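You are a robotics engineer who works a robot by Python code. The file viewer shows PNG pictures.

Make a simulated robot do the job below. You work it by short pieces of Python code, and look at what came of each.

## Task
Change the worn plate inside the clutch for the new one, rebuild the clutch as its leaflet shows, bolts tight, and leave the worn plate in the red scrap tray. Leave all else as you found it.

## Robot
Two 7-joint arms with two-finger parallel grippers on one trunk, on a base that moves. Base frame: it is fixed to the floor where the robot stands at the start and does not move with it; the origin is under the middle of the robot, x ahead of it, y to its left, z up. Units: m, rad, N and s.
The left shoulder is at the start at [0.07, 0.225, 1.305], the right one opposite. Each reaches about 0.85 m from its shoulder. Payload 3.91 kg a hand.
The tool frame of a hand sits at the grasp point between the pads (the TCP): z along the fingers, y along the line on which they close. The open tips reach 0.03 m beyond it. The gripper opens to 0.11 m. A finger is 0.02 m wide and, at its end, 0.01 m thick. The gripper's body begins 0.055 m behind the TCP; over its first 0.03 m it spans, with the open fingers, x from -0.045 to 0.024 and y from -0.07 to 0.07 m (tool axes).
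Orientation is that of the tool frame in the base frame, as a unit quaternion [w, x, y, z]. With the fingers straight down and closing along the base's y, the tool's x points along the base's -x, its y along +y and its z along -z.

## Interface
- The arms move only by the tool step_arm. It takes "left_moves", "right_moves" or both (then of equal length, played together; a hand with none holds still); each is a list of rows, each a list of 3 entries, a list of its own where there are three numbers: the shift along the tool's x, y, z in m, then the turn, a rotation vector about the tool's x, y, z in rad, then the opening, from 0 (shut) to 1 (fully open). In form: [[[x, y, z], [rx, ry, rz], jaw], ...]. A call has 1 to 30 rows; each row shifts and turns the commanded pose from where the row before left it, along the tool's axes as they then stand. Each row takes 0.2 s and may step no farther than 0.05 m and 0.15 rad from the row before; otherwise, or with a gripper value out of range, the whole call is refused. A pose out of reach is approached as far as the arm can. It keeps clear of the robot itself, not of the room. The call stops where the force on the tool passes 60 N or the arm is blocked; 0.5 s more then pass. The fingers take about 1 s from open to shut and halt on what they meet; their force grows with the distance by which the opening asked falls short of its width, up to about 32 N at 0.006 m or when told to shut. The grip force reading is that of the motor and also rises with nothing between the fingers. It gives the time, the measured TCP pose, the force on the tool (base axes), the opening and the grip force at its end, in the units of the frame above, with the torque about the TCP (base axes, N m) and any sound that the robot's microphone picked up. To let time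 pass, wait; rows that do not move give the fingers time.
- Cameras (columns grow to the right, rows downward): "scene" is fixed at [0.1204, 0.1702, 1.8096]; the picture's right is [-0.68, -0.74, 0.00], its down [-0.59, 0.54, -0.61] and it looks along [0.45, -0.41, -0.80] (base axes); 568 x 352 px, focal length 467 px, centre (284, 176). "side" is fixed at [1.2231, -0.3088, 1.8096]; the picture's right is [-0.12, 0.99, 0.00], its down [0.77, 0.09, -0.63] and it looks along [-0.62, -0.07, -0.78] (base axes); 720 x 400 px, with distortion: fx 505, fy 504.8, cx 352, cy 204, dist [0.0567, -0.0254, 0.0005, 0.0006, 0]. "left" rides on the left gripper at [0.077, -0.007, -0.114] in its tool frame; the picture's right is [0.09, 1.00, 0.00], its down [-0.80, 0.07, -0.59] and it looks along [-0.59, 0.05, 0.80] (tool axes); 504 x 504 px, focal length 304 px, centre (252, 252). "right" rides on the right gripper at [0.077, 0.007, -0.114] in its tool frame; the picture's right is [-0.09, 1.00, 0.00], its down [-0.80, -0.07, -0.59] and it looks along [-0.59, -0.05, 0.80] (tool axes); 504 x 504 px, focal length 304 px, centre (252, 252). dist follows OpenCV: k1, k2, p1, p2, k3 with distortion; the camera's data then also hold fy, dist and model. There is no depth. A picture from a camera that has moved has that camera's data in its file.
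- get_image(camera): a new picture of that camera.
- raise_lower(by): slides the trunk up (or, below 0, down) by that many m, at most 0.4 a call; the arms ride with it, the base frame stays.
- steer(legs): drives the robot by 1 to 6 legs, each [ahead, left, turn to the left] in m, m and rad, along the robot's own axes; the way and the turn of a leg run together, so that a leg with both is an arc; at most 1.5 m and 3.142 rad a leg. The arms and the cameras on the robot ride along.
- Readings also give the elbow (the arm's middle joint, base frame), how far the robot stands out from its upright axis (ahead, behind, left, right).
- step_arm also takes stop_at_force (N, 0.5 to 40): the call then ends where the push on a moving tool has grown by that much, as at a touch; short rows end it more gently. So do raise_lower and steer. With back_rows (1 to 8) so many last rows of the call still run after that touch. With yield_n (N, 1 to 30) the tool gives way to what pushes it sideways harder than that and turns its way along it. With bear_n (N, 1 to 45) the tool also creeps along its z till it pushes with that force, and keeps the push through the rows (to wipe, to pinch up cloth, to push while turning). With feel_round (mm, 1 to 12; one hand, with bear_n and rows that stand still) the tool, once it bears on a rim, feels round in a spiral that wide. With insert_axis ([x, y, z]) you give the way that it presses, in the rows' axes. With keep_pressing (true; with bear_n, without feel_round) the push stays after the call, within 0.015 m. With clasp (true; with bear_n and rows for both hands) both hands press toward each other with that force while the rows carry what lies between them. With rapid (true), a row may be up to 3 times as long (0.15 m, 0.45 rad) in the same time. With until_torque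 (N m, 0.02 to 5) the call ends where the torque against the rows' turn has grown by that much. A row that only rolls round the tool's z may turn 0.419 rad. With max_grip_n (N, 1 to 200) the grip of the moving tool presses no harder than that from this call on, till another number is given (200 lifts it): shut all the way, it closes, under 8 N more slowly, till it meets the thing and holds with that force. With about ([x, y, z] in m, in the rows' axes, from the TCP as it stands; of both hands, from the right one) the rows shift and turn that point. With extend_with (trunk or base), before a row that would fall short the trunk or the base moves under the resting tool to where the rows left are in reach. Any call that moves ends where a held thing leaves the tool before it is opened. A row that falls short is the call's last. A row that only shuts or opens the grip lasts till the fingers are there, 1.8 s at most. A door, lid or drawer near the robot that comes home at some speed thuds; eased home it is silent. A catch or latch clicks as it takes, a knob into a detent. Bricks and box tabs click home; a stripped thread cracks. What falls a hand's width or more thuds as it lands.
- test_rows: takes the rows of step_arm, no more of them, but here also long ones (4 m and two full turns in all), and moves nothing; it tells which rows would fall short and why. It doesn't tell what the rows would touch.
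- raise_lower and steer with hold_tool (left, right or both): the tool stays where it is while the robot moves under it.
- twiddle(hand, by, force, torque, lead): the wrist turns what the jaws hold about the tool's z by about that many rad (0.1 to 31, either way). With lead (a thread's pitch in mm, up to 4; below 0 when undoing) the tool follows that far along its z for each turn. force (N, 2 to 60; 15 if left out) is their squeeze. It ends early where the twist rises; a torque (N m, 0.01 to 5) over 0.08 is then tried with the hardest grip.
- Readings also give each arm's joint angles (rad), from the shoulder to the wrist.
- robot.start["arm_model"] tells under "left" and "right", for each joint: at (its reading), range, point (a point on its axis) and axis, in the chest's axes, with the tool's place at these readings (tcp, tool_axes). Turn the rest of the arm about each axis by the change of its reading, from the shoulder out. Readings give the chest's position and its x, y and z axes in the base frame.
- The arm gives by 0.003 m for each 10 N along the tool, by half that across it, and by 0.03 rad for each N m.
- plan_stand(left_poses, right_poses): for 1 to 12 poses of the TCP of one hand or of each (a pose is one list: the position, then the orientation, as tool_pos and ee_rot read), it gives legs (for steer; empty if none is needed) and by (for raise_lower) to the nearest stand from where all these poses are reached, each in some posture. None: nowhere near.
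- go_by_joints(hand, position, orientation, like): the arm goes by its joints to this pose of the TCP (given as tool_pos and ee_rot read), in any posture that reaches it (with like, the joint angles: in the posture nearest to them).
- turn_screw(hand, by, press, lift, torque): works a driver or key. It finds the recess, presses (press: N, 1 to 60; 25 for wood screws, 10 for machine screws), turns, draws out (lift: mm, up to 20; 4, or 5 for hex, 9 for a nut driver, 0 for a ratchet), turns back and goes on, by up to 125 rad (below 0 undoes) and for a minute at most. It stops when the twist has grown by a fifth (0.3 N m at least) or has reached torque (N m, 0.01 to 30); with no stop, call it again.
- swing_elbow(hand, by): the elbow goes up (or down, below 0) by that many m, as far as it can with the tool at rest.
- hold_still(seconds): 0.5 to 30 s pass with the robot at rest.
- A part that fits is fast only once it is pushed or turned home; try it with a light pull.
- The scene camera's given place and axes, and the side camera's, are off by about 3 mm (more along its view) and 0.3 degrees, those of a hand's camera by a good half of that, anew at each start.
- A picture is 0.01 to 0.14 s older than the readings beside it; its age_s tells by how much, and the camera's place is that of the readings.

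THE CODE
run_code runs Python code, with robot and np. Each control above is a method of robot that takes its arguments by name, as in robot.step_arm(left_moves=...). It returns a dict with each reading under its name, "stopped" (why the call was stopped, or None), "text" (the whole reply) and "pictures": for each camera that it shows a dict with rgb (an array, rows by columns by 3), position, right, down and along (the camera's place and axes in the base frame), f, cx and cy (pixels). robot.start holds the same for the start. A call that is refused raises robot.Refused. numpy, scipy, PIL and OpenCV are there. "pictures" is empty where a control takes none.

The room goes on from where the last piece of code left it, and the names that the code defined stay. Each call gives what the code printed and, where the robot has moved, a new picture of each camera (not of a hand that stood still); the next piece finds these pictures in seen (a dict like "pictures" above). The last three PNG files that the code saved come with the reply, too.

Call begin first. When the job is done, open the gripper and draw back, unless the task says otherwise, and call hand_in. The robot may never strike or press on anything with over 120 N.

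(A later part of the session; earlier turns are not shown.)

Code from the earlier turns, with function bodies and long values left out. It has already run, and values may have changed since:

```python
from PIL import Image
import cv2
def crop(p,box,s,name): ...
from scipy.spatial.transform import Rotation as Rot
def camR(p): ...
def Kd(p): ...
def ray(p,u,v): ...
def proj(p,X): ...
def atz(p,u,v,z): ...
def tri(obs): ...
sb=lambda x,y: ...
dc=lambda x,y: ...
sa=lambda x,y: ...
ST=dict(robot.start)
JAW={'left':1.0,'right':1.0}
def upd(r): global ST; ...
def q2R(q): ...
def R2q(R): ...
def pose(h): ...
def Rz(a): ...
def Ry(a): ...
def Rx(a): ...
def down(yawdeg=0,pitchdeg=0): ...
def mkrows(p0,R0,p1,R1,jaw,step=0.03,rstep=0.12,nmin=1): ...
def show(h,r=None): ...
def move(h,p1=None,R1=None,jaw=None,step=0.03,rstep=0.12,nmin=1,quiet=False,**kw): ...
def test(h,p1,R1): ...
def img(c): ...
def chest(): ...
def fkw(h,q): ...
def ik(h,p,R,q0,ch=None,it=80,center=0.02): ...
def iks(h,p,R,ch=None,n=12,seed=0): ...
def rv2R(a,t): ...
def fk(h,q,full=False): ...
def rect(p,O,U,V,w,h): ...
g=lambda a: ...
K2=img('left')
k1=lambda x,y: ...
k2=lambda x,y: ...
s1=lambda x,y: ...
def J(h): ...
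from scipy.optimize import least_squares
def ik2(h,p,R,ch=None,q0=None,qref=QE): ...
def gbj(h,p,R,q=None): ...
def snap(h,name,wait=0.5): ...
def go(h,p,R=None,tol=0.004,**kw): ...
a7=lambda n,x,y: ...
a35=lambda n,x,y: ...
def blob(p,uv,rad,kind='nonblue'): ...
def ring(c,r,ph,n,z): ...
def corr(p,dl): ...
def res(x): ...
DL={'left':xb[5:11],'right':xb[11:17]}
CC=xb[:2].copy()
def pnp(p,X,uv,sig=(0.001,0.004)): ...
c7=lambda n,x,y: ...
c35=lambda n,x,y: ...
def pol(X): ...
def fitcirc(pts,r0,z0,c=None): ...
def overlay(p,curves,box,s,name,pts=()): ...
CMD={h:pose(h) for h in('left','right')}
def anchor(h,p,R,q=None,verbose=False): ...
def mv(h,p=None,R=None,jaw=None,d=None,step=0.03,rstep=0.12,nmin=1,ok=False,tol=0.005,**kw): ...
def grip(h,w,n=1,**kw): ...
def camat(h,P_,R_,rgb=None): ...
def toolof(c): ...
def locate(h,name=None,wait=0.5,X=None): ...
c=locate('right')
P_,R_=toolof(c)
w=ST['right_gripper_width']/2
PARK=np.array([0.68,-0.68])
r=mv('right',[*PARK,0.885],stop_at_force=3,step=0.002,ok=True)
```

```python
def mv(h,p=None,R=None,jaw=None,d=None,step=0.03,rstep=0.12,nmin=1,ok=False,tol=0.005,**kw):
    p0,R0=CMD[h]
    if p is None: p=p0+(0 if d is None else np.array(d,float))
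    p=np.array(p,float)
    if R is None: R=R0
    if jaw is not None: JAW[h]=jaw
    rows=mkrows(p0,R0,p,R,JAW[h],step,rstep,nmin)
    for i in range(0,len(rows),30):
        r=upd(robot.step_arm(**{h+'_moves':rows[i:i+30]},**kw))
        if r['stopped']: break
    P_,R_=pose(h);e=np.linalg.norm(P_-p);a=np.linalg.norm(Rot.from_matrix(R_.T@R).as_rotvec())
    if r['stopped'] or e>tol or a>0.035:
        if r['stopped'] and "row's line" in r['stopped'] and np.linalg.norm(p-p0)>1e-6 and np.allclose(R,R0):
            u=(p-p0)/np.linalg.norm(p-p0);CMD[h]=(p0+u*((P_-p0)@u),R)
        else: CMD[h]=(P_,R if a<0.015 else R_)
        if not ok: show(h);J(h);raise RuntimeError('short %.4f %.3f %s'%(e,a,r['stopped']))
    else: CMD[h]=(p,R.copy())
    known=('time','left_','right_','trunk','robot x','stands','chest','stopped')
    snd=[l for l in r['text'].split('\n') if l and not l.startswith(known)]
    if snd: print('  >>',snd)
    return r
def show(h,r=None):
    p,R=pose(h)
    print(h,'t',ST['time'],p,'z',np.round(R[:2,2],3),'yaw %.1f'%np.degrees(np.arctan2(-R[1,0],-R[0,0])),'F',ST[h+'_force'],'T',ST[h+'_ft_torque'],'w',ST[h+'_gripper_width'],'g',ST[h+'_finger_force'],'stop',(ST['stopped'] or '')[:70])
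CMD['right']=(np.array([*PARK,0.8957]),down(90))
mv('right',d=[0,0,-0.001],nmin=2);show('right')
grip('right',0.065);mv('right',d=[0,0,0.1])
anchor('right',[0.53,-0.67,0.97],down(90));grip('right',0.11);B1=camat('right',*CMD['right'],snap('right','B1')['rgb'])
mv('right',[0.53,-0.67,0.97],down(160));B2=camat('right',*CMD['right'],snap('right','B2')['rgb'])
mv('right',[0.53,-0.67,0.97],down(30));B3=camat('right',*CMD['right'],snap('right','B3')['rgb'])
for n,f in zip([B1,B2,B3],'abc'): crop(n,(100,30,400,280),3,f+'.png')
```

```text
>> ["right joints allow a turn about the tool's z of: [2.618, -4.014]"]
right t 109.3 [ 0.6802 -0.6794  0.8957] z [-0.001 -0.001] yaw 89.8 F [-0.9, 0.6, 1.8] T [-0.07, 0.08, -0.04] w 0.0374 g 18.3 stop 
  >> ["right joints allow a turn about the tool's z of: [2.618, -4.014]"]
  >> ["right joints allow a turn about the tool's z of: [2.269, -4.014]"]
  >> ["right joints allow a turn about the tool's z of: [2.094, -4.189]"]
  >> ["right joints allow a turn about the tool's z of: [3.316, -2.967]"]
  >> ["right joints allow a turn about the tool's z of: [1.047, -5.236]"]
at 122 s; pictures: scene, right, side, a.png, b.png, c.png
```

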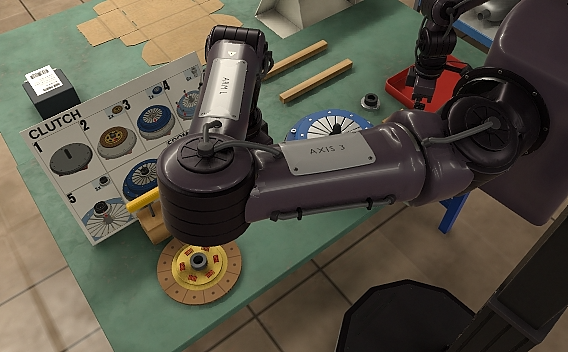

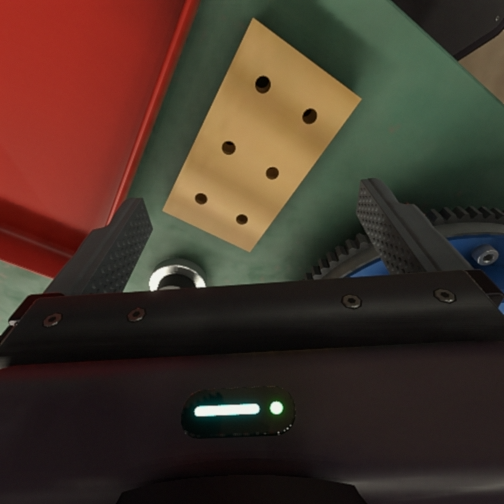

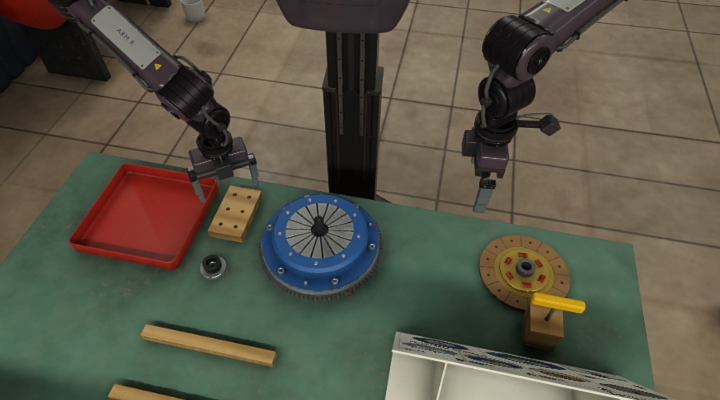

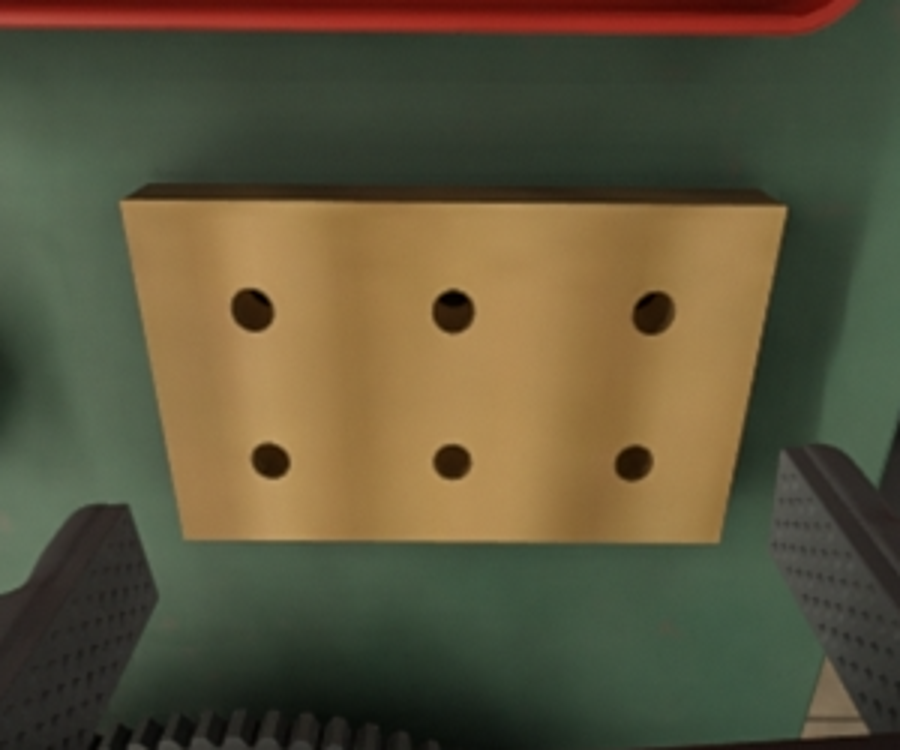

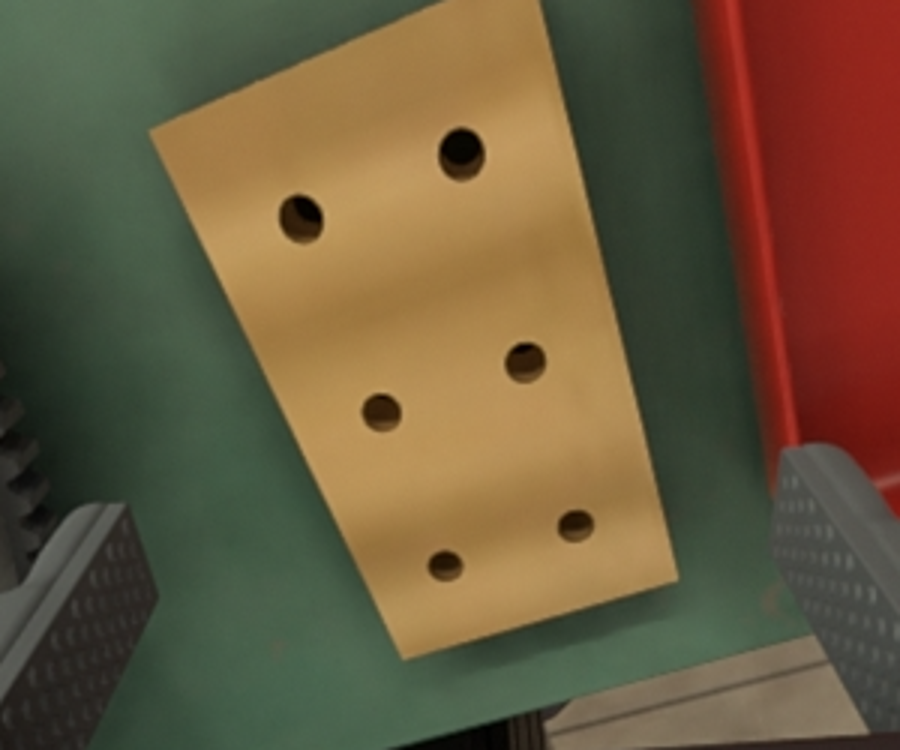

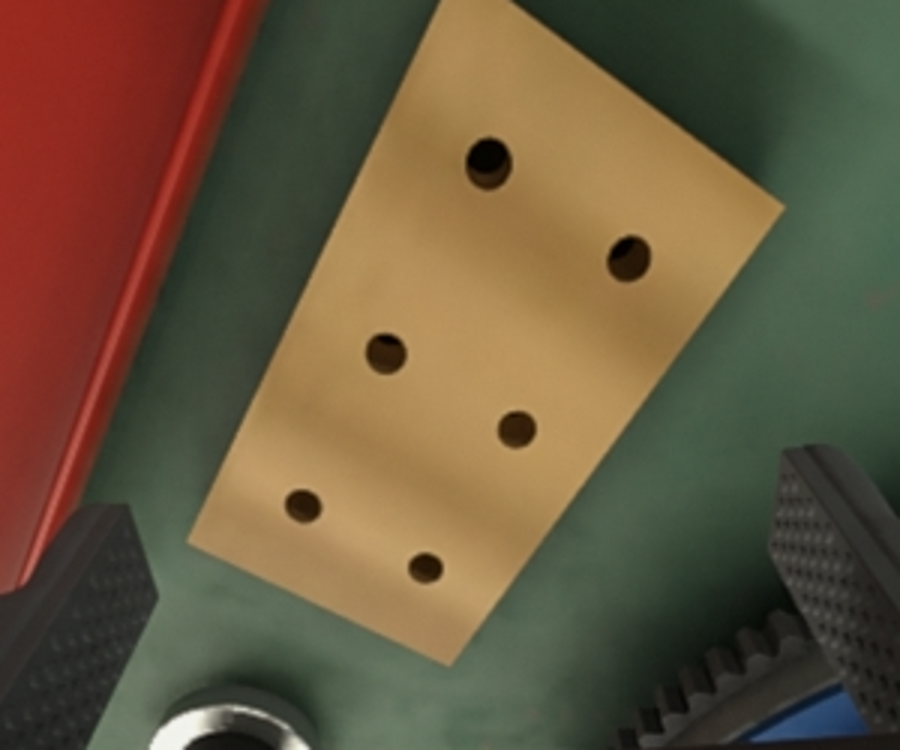

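```python
_mv_known=("right joints allow","left joints allow")
def mv(h,p=None,R=None,jaw=None,d=None,step=0.03,rstep=0.12,nmin=1,ok=False,tol=0.005,**kw):
    p0,R0=CMD[h]
    if p is None: p=p0+(0 if d is None else np.array(d,float))
    p=np.array(p,float)
    if R is None: R=R0
    if jaw is not None: JAW[h]=jaw
    rows=mkrows(p0,R0,p,R,JAW[h],step,rstep,nmin)
    for i in range(0,len(rows),30):
        r=upd(robot.step_arm(**{h+'_moves':rows[i:i+30]},**kw))
        if r['stopped']: break
    P_,R_=pose(h);e=np.linalg.norm(P_-p);a=np.linalg.norm(Rot.from_matrix(R_.T@R).as_rotvec())
    extra(r)
    if r['stopped'] or e>tol or a>0.035:
        if r['stopped'] and "row's line" in r['stopped'] and np.linalg.norm(p-p0)>1e-6 and np.allclose(R,R0):
            u=(p-p0)/np.linalg.norm(p-p0);CMD[h]=(p0+u*((P_-p0)@u),R)
        else: CMD[h]=(P_,R if a<0.015 else R_)
        if not ok: show(h);J(h);raise RuntimeError('short %.4f %.3f %s'%(e,a,r['stopped']))
    else: CMD[h]=(p,R.copy())
    return r
def extra(r):
    known=('time','left_','right_','trunk','robot x','stands','chest','stopped')+_mv_known
    snd=[l for l in r['text'].split('\n') if l and not l.startswith(known)]
    if snd: print('  >>',snd)
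cb=lambda c,x,y:(c,100+(x+.5)/3-.5,30+(y+.5)/3-.5)
HOLES=[]
for a,b,c in [((252,310),(461,154),(303,506)),((453,311),(525,362),(386,353)),((654,313),(575,526),(488,163)),((271,461),(301,218),(426,568)),((452,462),(382,412),(517,429)),((633,463),(445,565),(629,259))]:
    X,e=tri([cb(B1,*a),cb(B2,*b),cb(B3,*c)]);print(X,e);HOLES.append(X)
HOLES=np.array(HOLES)
print('dia',np.linalg.norm(atz(*cb(B1,432,311),0.875)-atz(*cb(B1,475,311),0.875)))
mv('right',[0.53,-0.72,1.08],down(90))
for p,y in [([0.745,0.005,1.06],-95),([0.745,0.005,0.99],-95)]: print(ik2('left',p,down(y)))
anchor('left',[0.60,-0.12,1.12],down(-90))
mv('left',[0.72,0.0,1.08],down(-95));KA=camat('left',*CMD['left'],snap('left','KA')['rgb']);J('left')
mv('left',[0.71,0.0,1.08],down(-5));KB=camat('left',*CMD['left'],snap('left','KB')['rgb']);J('left')
mv('left',[0.72,-0.04,1.08],down(-95));KC=camat('left',*CMD['left'],snap('left','KC')['rgb']);J('left')
for n,f in zip([KA,KB,KC],'abc'): crop(n,(100,30,400,280),3,f+'.png')
```

```text
[ 0.5739 -0.6922  0.8733] [0.0, 0.0004, 0.0004]
[ 0.529  -0.6878  0.8731] [0.0001, 0.0003, 0.0003]
[ 0.484  -0.6835  0.8735] [0.0002, 0.0005, 0.0004]
[ 0.5773 -0.6562  0.8733] [0.0002, 0.0002, 0.0003]
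[ 0.5324 -0.652   0.8734] [0.0001, 0.0002, 0.0003]
[ 0.4876 -0.6475  0.8732] [0.0003, 0.0002, 0.0003]
dia 0.009606061653904414
(array([ 1.6545,  0.7792, -2.0861,  0.9114, -1.236 ,  0.3199,  0.0841]), 0.0, 0.23)
(array([ 1.4219,  0.7158, -1.9133,  0.7313, -1.1831,  0.241 , -0.0043]), 0.0, 0.28)
left q [1.826, 0.881, -2.248, 1.161, -1.187, 0.333, 0.202] elbow [0.4404, 0.0, 1.4379]
left q [1.684, 0.965, -1.953, 1.164, -1.328, 0.175, 1.689] elbow [0.4233, 0.0122, 1.4095]
left q [1.817, 0.862, -2.192, 1.244, -1.21, 0.286, 0.3] elbow [0.4425, -0.0095, 1.4379]
at 137 s; pictures: scene, right, left, side, a.png, b.png, c.png
```

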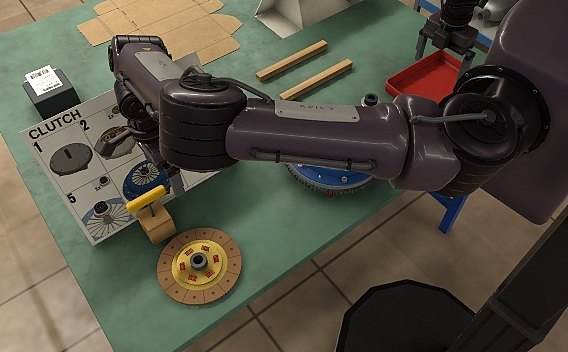

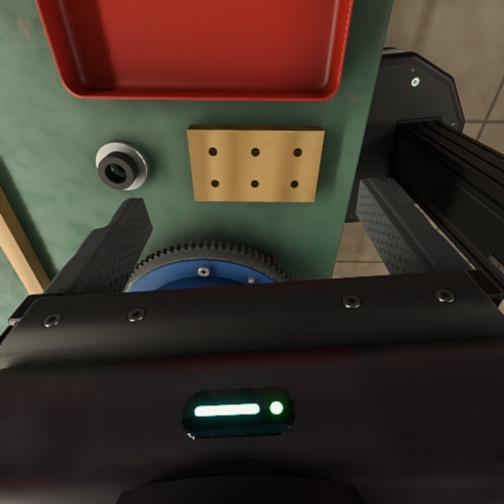

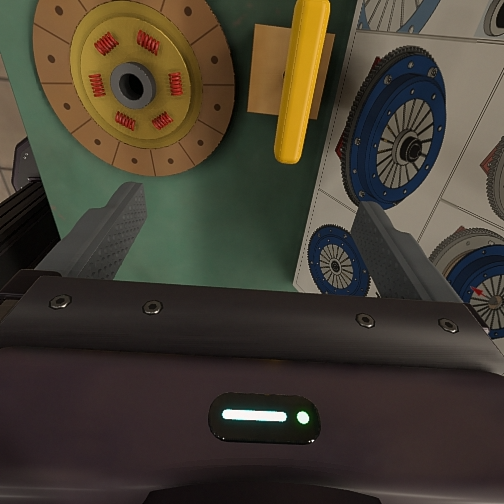

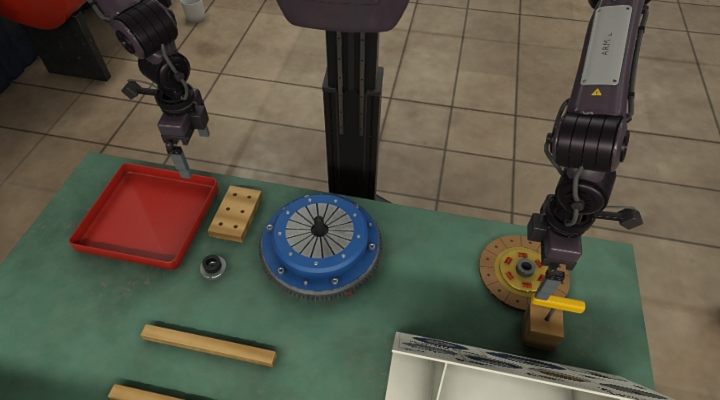

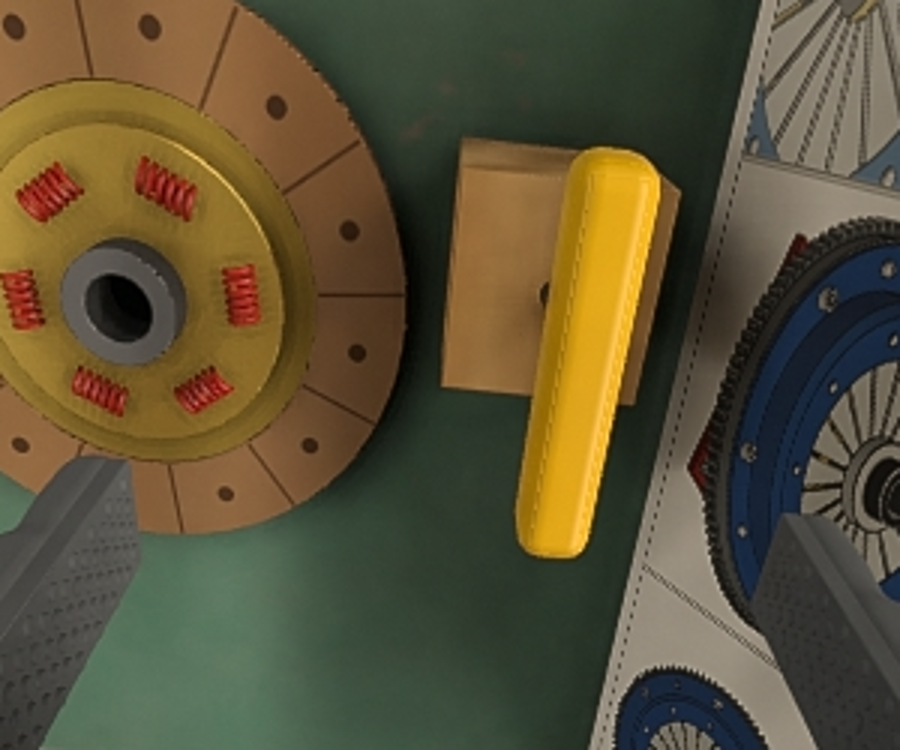

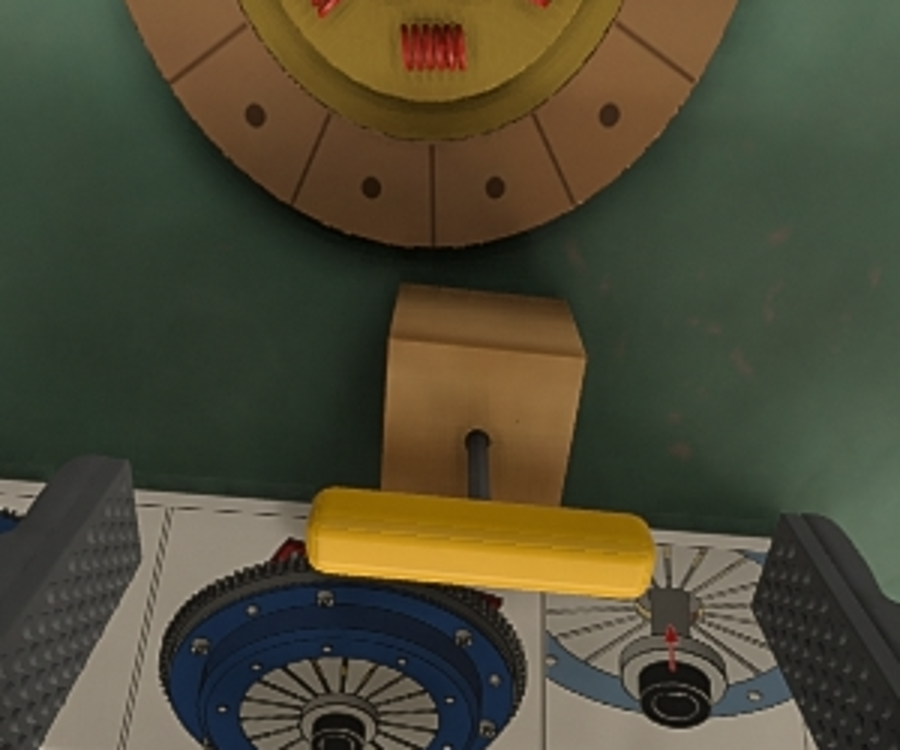

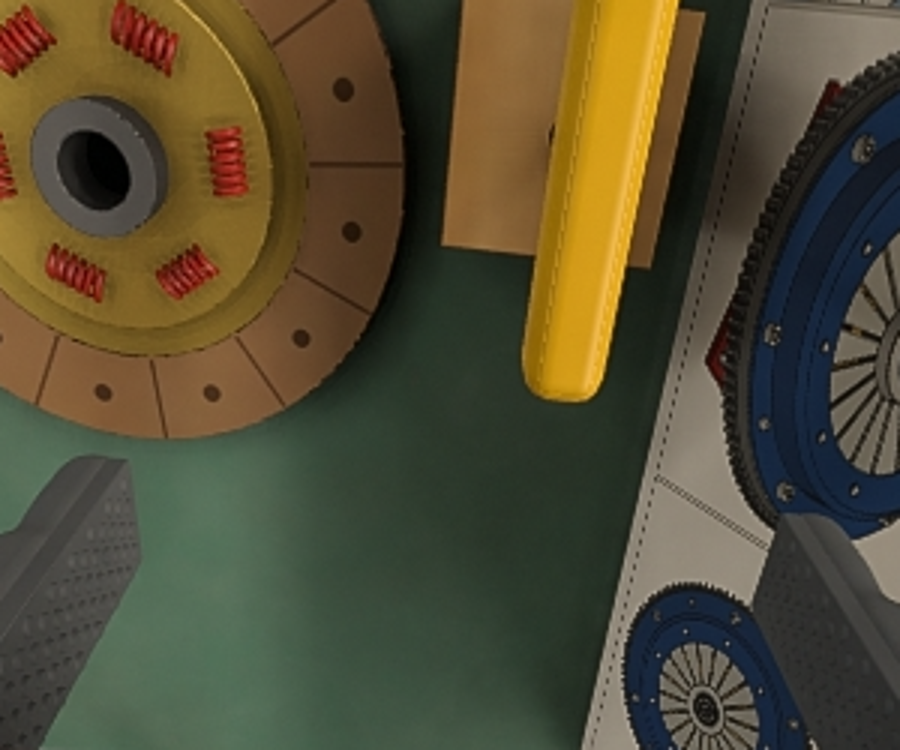

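```python
def ycontour(c):
    im=cv2.resize(c['rgb'],None,fx=4,fy=4,interpolation=cv2.INTER_CUBIC)
    hsv=cv2.cvtColor(im,cv2.COLOR_RGB2HSV)
    m=((hsv[...,0]>15)&(hsv[...,0]<30)&(hsv[...,1]>165)&(hsv[...,2]>95)).astype('u1')
    m=cv2.morphologyEx(m,cv2.MORPH_CLOSE,np.ones((5,5),'u1'))
    return m
def handle_pts(c,X0):
    m=ycontour(c);n,lab=cv2.connectedComponents(m);u=(proj(c,X0)*4+1.5).astype(int);l=lab[u[1],u[0]]
    cs,_=cv2.findContours((lab==l).astype('u1'),cv2.RETR_EXTERNAL,cv2.CHAIN_APPROX_NONE)
    p=(max(cs,key=len)[::12,0]+.5)/4-.5
    return p[(p.min(1)>2)&(p.max(1)<501)]
def rays(c,uv):
    n=np.c_[(uv-[c['cx'],c['cy']])/c['f'],np.ones(len(uv))]@camR(c);return n/np.linalg.norm(n,axis=1)[:,None]
def hres(x,data):
    R=Rot.from_euler('zyx',x[3:6]).as_matrix();out=[]
    for c,uv in data:
        d=rays(c,uv);t0=np.linalg.norm(x[:3]-c['position']);t=t0+np.linspace(-.06,.06,241)
        Pq=(c['position']+d[:,None]*t[None,:,None]-x[:3])@R
        q=np.abs(Pq)-(x[6:9]-x[9]);s=np.linalg.norm(np.maximum(q,0),axis=2)+np.minimum(q.max(2),0)-x[9]
        out.append(s.min(1))
    return np.concatenate(out)*1000
data=[(c,handle_pts(c,[0.745,0.005,0.985])) for c in(KA,KB,KC)]
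o=least_squares(hres,[0.745,0.005,0.982,np.radians(85),0,0,.048,.01,.01,.005],args=(data,),loss='soft_l1',f_scale=.3,x_scale=[.001]*3+[.01]*3+[.001]*4)
HX=o.x;print(HX,np.degrees(HX[3:6]),np.median(np.abs(o.fun)),Rot.from_euler('zyx',HX[3:6]).as_matrix())
print('block corners',tri([cb(KA,443,385),cb(KB,388,338),cb(KC,442,245)]),tri([cb(KA,459,166),cb(KB,586,357)]),tri([cb(KA,635,405),cb(KC,651,269)]))
print('hole',atz(*cb(KB,477,441),0.9165),np.linalg.norm(atz(*cb(KB,464,441),0.9165)-atz(*cb(KB,491,441),0.9165)))
print('hub',tri([cb(KA,118,305),cb(KC,93,169),(corr(K2,DL['left']),70+609/3.5-.36,500/3.5-.36)]))
```

```text
[ 0.7499  0.0066  0.9784  1.4673  0.0086 -0.0393  0.0458  0.0102  0.0123  0.008 ] [84.0693  0.4938 -2.2513] 0.7077986432045408 [[ 0.1033 -0.9946  0.0086]
 [ 0.9938  0.1036  0.0393]
 [-0.04    0.0045  0.9992]]
block corners (array([ 0.7162, -0.0202,  0.9138]), [0.0003, 0.0001, 0.0003]) (array([0.7211, 0.0402, 0.9152]), [0.0001, 0.0001]) (array([ 0.7763, -0.0253,  0.9174]), [0.0001, 0.0001])
hole [0.7477 0.0072 0.9165] 0.008683331228819969
hub (array([ 0.6076, -0.0065,  0.8776]), [0.0005, 0.0005, 0.0001])
at 137 s; pictures: none, as the robot has not moved
```

```python
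def ycontour(c):
    im=cv2.resize(c['rgb'],None,fx=4,fy=4,interpolation=cv2.INTER_CUBIC).astype(float)
    R_,G_,B_=im[...,0],im[...,1],im[...,2]
    m=((B_<0.33*R_)&(G_>0.62*R_)&(G_<0.95*R_)&(R_>60)).astype('u1')
    m=cv2.morphologyEx(m,cv2.MORPH_OPEN,np.ones((7,7),'u1'))
    return cv2.morphologyEx(m,cv2.MORPH_CLOSE,np.ones((7,7),'u1'))
data=[(c,handle_pts(c,[0.748,0.007,0.985])) for c in(KA,KB,KC)]
o=least_squares(hres,[0.748,0.007,0.982,np.radians(85),0,0,.048,.01,.01,.005],args=(data,),loss='cauchy',f_scale=.3,x_scale=[.001]*3+[.01]*3+[.001]*4)
HX=o.x;print(HX,np.degrees(HX[3:6]),np.median(np.abs(o.fun)))
ims=[]
for c,uv in data:
    im=cv2.resize(c['rgb'][:260,170:370],None,fx=2.5,fy=2.5,interpolation=cv2.INTER_CUBIC)
    for u in uv: cv2.circle(im,tuple(int(t) for t in np.round((u-[170,0]+.5)*2.5-.5)),1,(255,0,255),-1)
    ims.append(im)
Image.fromarray(np.hstack(ims)).save('a.png')
```

```text
[ 0.749   0.0067  0.9802  1.4616  0.1374 -0.0093  0.0452  0.0092  0.0104  0.0064] [83.7424  7.8712 -0.5331] 0.3415194573661712
at 137 s; pictures: a.png
```

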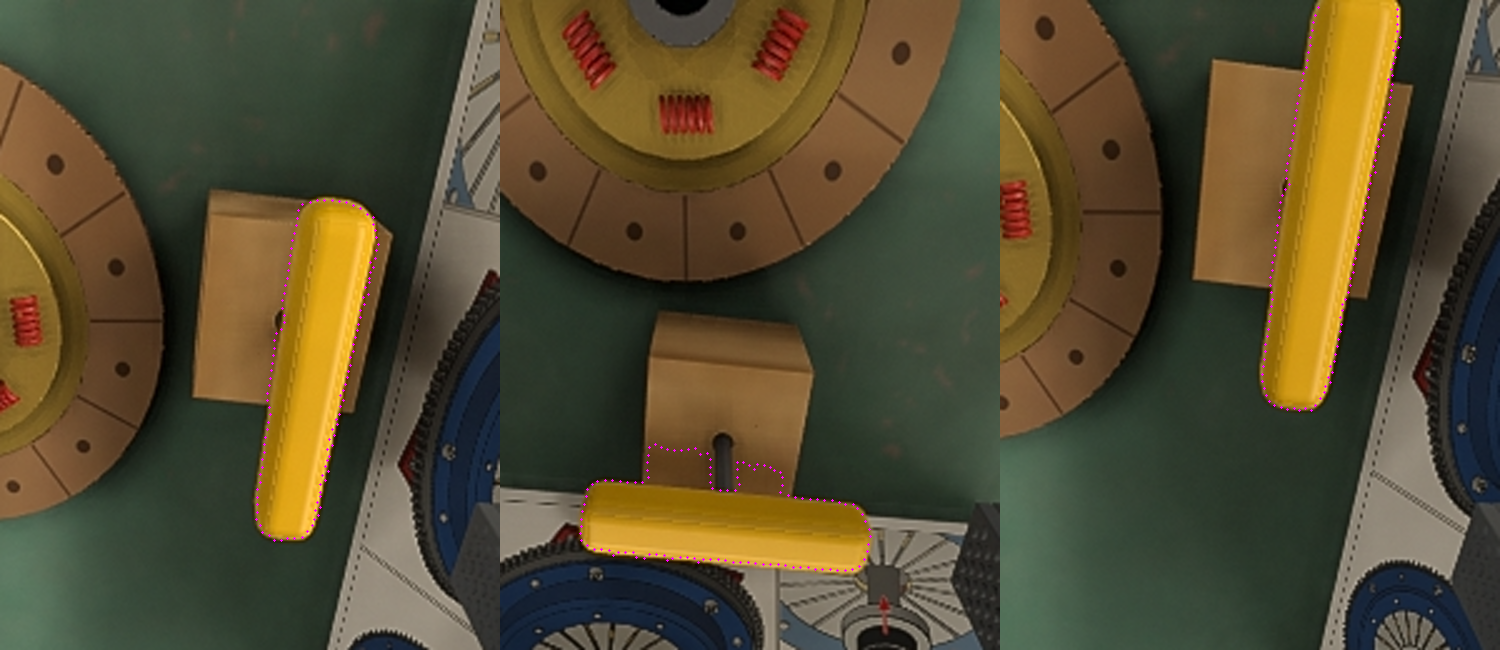

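```python
KEYP=np.array([0.7488,0.0069,0.981]);KEYR=down(-96)
mv('left',KEYP+[0,0,0.07],KEYR,jaw=0.05/0.11)
r=mv('left',KEYP,stop_at_force=6,ok=True);show('left');J('left')
c=camat('left',*CMD['left'],snap('left','tmp')['rgb'])
P_,R_=CMD['left'];w=ST['left_gripper_width']/2
overlay(c,[],(100,30,400,300),3,'a.png',[P_+R_@np.array([x,y,z]) for x in(-.01,.01) for y in(-w,w) for z in(0.028,)]+[P_+R_@np.array([x,y,-0.009]) for x in(0.04,.02,0) for y in(-.005,.005)]);
```

```text
left t 143.7 [0.7509 0.0066 0.9831] z [-0.003 -0.003] yaw -96.0 F [0.8, 0.8, 1.2] T [-0.03, 0.06, 0.02] w 0.0505 g 0.0 stop 
left q [1.475, 0.668, -2.168, 0.73, -1.038, 0.417, 0.094] elbow [0.4874, -0.0495, 1.3651]
at 144 s; pictures: scene, left, side, a.png
```

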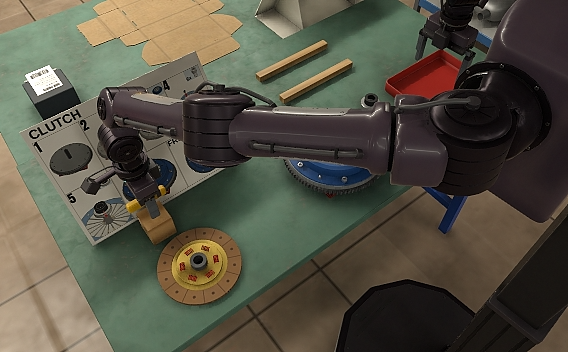

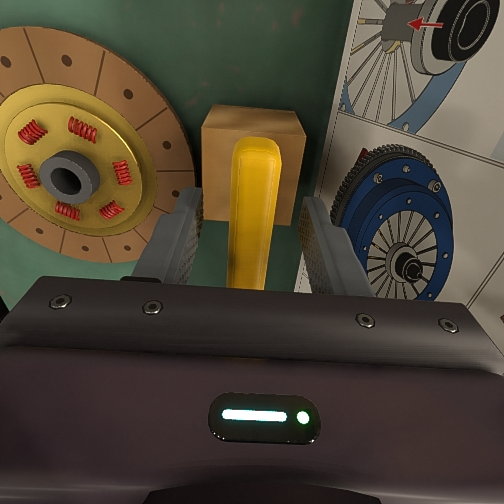

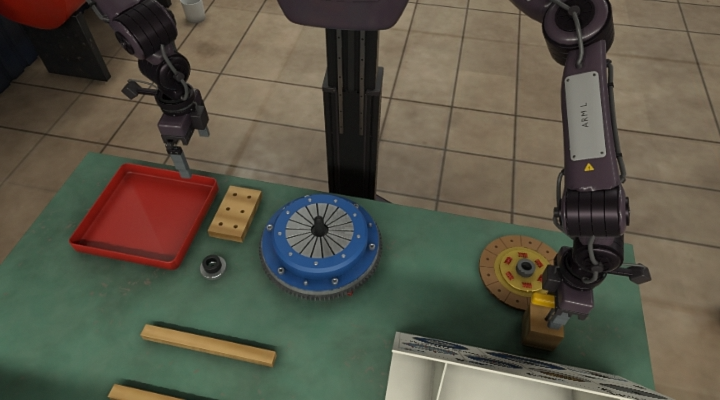

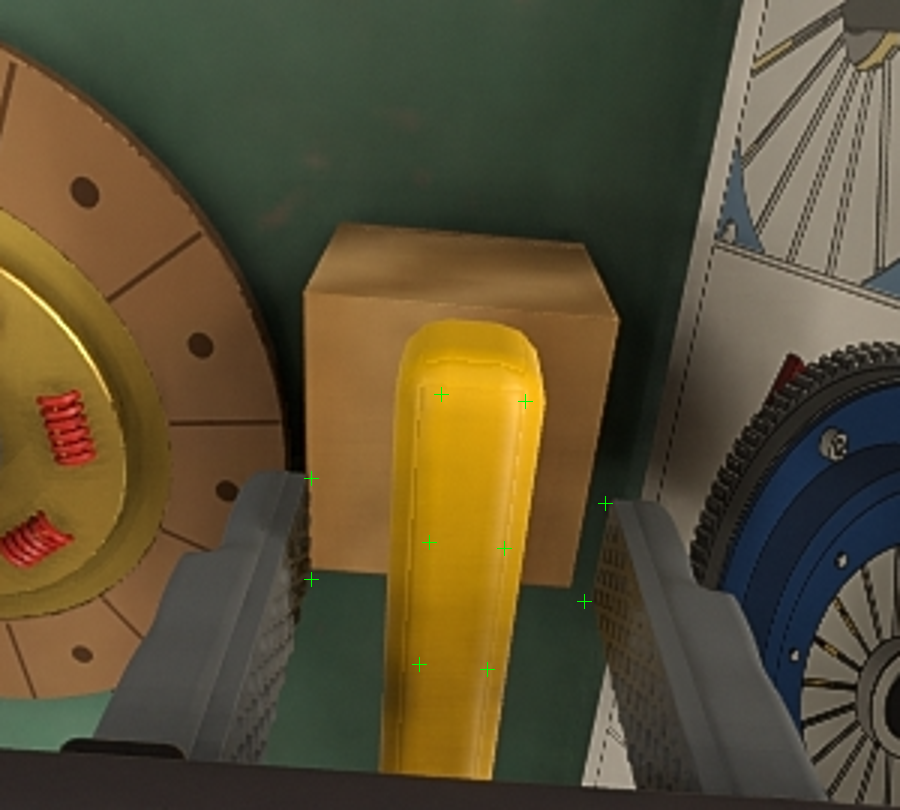

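```python
show('left')
mv('left',d=[-0.0012,0,0],nmin=2)
KEYP=CMD['left'][0].copy()
grip('left',0,max_grip_n=200);grip('left',0,n=3);show('left')
KG0=snap('left','KG0')
r=mv('left',d=[0,0,0.085],stop_at_force=10,ok=True);show('left');J('left')
KG1=snap('left','KG1')
crop(img('side'),(480,220,680,380),5,'a.png')
```

```text
left t 144.2 [0.7499 0.0074 0.9818] z [-0.004 -0.001] yaw -96.0 F [-0.4, 0.1, -0.2] T [-0.02, 0.03, 0.02] w 0.0505 g 0.0 stop 
left t 147.5 [0.747  0.0065 0.9805] z [0.    0.006] yaw -96.2 F [-0.1, -0.5, 0.9] T [0.0, 0.03, -0.01] w 0.0174 g 32.1 stop 
left t 151.8 [0.7467 0.0053 1.065 ] z [0.    0.006] yaw -96.2 F [0.5, -0.3, -1.7] T [-0.03, 0.03, 0.0] w 0.0174 g 31.6 stop 
left q [1.679, 0.785, -2.133, 0.934, -1.211, 0.339, 0.082] elbow [0.4651, -0.0214, 1.416]
at 152 s; pictures: scene, left, side, a.png
```

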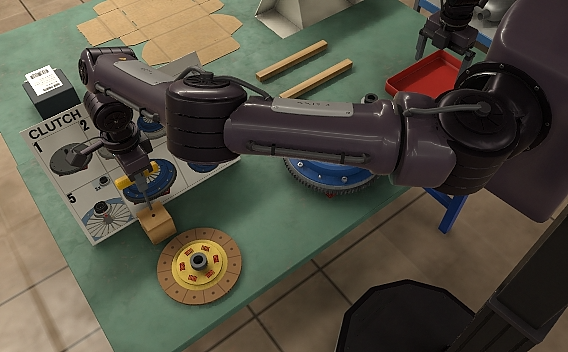

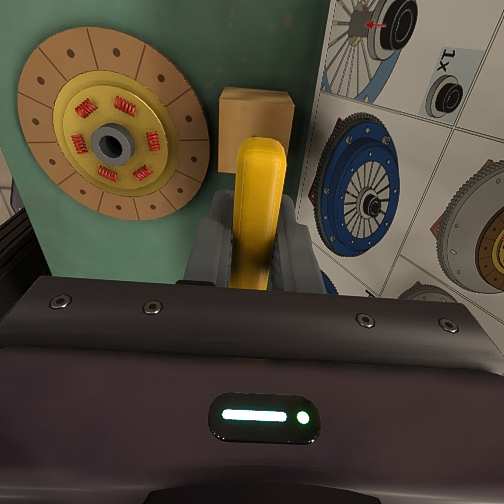

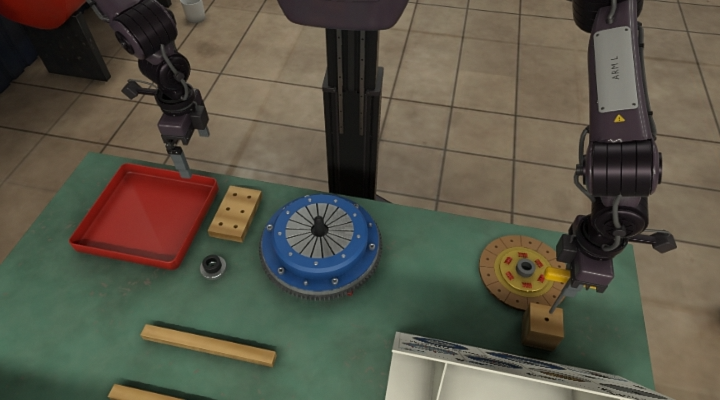

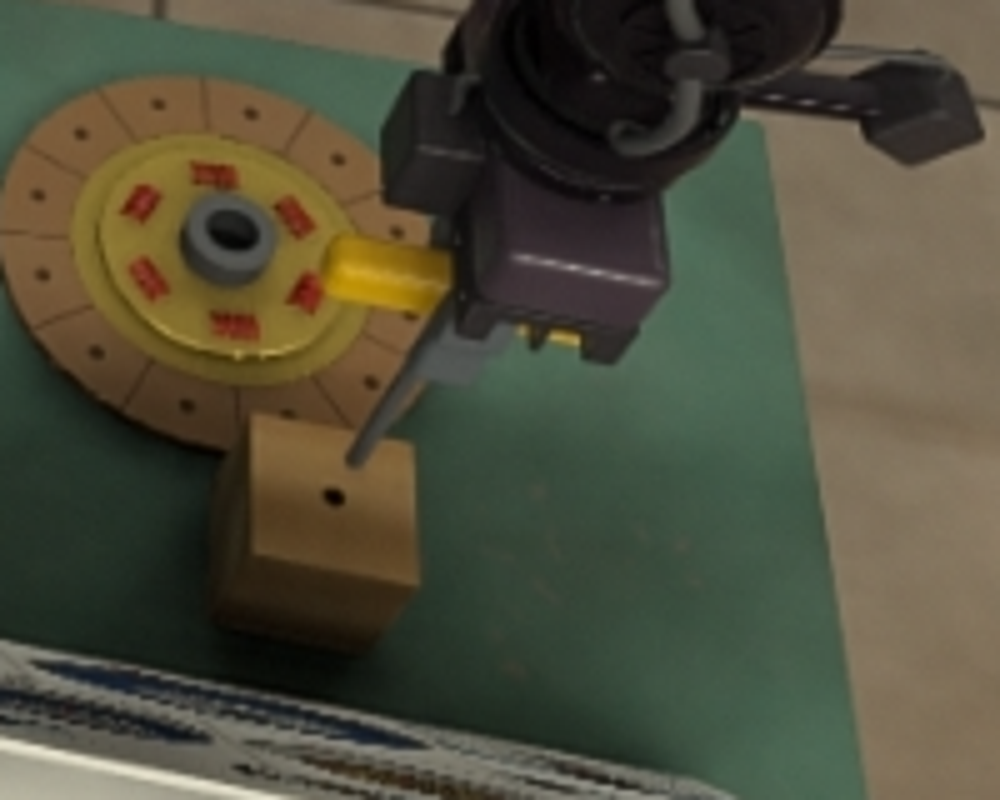

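```python
BA=np.radians(24.45+60*np.arange(6))
BOLT=np.c_[CC[0]+0.1149*np.cos(BA),CC[1]+0.1149*np.sin(BA),np.full(6,0.9173)];print(BOLT)
mv('left',[0.72,-0.05,1.14]);mv('left',[0.62,-0.30,1.14],down(-130));J('left')
RO=Rx(np.radians(40))@down(90)
print(ik2('right',[0.60,-0.68,0.98],RO))
mv('right',[0.60,-0.70,1.05],RO,jaw=1.0);mv('right',[0.60,-0.68,0.98],RO);J('right')
mv('left',[*BOLT[4,:2],1.14],down(-180));J('left')
anchor('left',[*BOLT[4,:2],1.10],down(-180),verbose=True)
mv('left',[*BOLT[4,:2],1.06]);show('left')
T1=locate('right','T1');crop(T1,(150,30,350,230),5,'a.png')
```

```text
[[ 0.7177 -0.4041  0.9173]
 [ 0.6242 -0.3373  0.9173]
 [ 0.5196 -0.3848  0.9173]
 [ 0.5085 -0.4992  0.9173]
 [ 0.602  -0.566   0.9173]
 [ 0.7066 -0.5185  0.9173]]
left q [1.941, 0.639, -2.007, 1.918, -1.271, 0.204, 0.552] elbow [0.476, -0.0596, 1.4808]
(array([ 0.6419,  1.0978, -1.0257,  1.5862, -1.04  ,  0.2901,  0.303 ]), 0.0, 0.43)
right q [1.251, 1.154, -1.862, 1.656, -0.663, 0.445, 0.52] elbow [0.3702, -0.9381, 1.3511]
left q [1.95, -0.192, -1.962, 1.419, -1.159, 0.431, 0.056] elbow [0.512, -0.2985, 1.4955]
left t 164.8 [ 0.6016 -0.5671  1.1   ] z [ 0. -0.] yaw 179.9 F [-0.1, -1.1, 0.0] T [0.0, -0.02, 0.01] w 0.0174 g 31.5 stop 
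left q [1.806, -0.188, -1.941, 1.372, -1.203, 0.302, 0.003] elbow [0.5215, -0.2944, 1.4544]
left t 165.7 [ 0.6033 -0.5647  1.0586] z [ 0. -0.] yaw 179.9 F [1.2, -0.3, -0.8] T [-0.04, 0.0, -0.01] w 0.0174 g 32.1 stop 
right n 6 vis-cmd mm [ 0.817   1.3062 -1.1618] mrad [ 1.891  -1.0965 -6.6137] read-cmd [ 2.3 -0.1 -0.5]
at 166 s; pictures: scene, right, left, side, a.png
```

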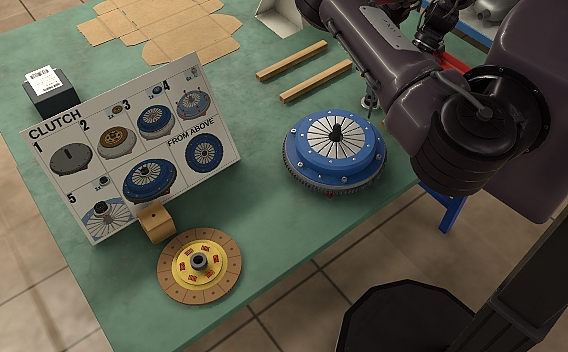

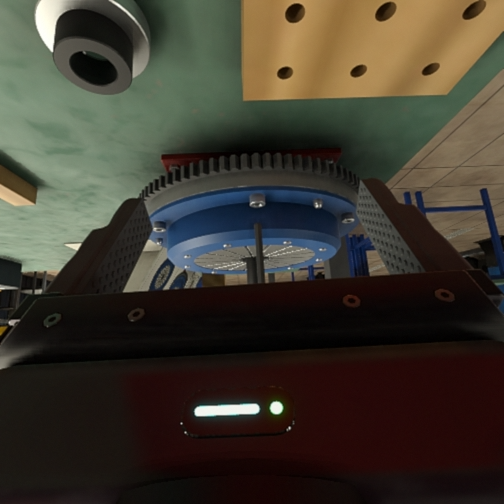

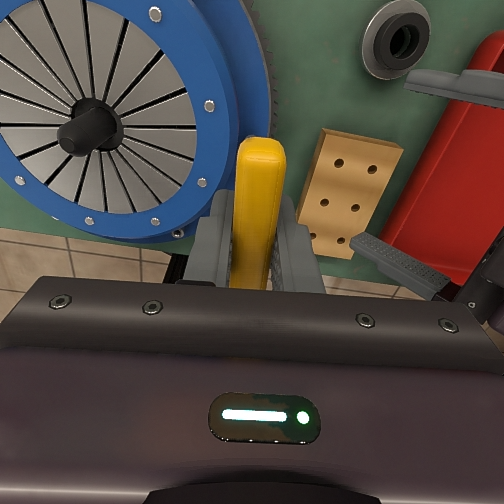

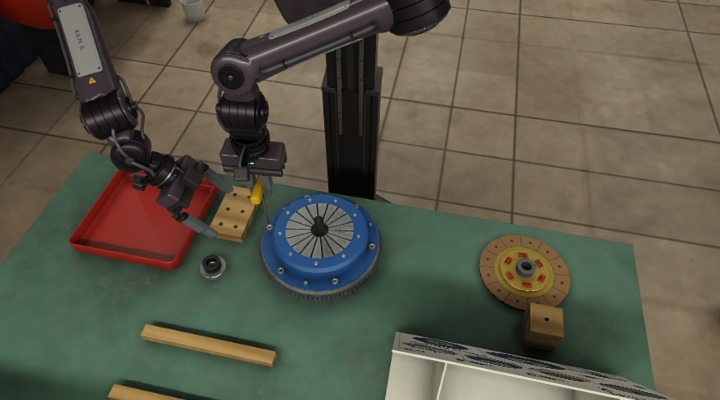

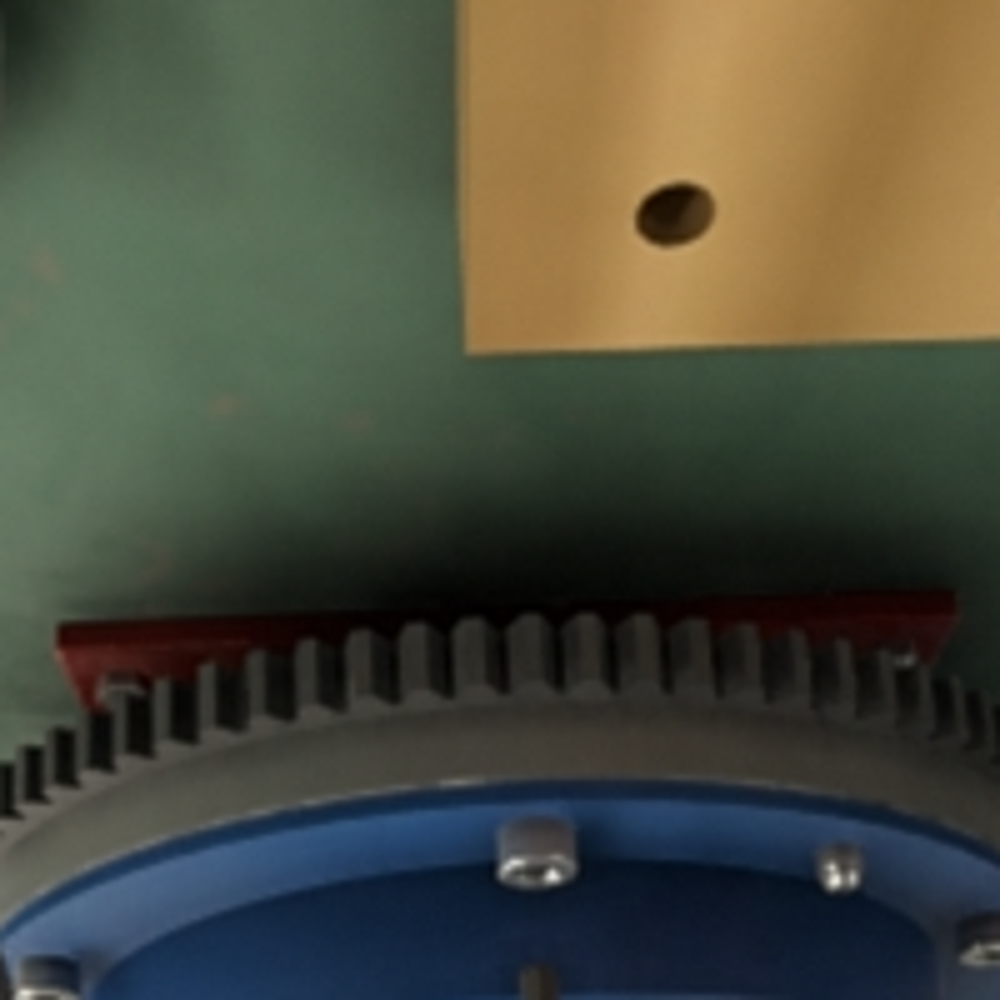

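```python
T1=camat('right',*CMD['right'],T1['rgb'])
ims=[];TV=[]
for y in(-180,-90,-135,-225,-270):
    if y==-270: mv('right',d=[0,-0.0,0])
    mv('left',[*BOLT[4,:2],1.053],down(y),rstep=0.14)
    cl=locate('left');p=img('right');c=camat('right',*CMD['right'],p['rgb']);TV.append((y,c,cl,CMD['left']))
    ims.append(overlay(c,[ring(BOLT[4],0.0065,0,12,0.9173)],(237,185,277,275),8,None,[np.r_[BOLT[4,:2],z] for z in(0.929,0.95,0.97)]))
mv('left',R=down(-180))
Image.fromarray(np.hstack(ims)).save('a.png')
```

```text
left n 5 vis-cmd mm [ 0.2643  0.3616 -0.0839] mrad [-1.0374 -0.6977 -0.4097] read-cmd [0.8404 0.4098 0.6   ]
left n 2 vis-cmd mm [ 0.8124 -1.0967  0.4347] mrad [-2.9085 -2.4733 -1.0292] read-cmd [ 1.3404 -0.4902 -0.8   ]
left n 4 vis-cmd mm [ 0.6669 -0.3276  1.0244] mrad [ 0.557  -0.1719 -0.4024] read-cmd [0.3404 0.4098 0.    ]
left n 5 vis-cmd mm [ 0.8029  0.5198 -0.2683] mrad [-0.3306 -1.9821  2.3153] read-cmd [ 1.1404  1.1098 -1.    ]
left n 4 vis-cmd mm [1.3621 0.203  0.0886] mrad [ 0.5667 -0.5539  0.0311] read-cmd [-0.1596 -0.6902  0.2   ]
at 182 s; pictures: scene, left, side, a.png
```

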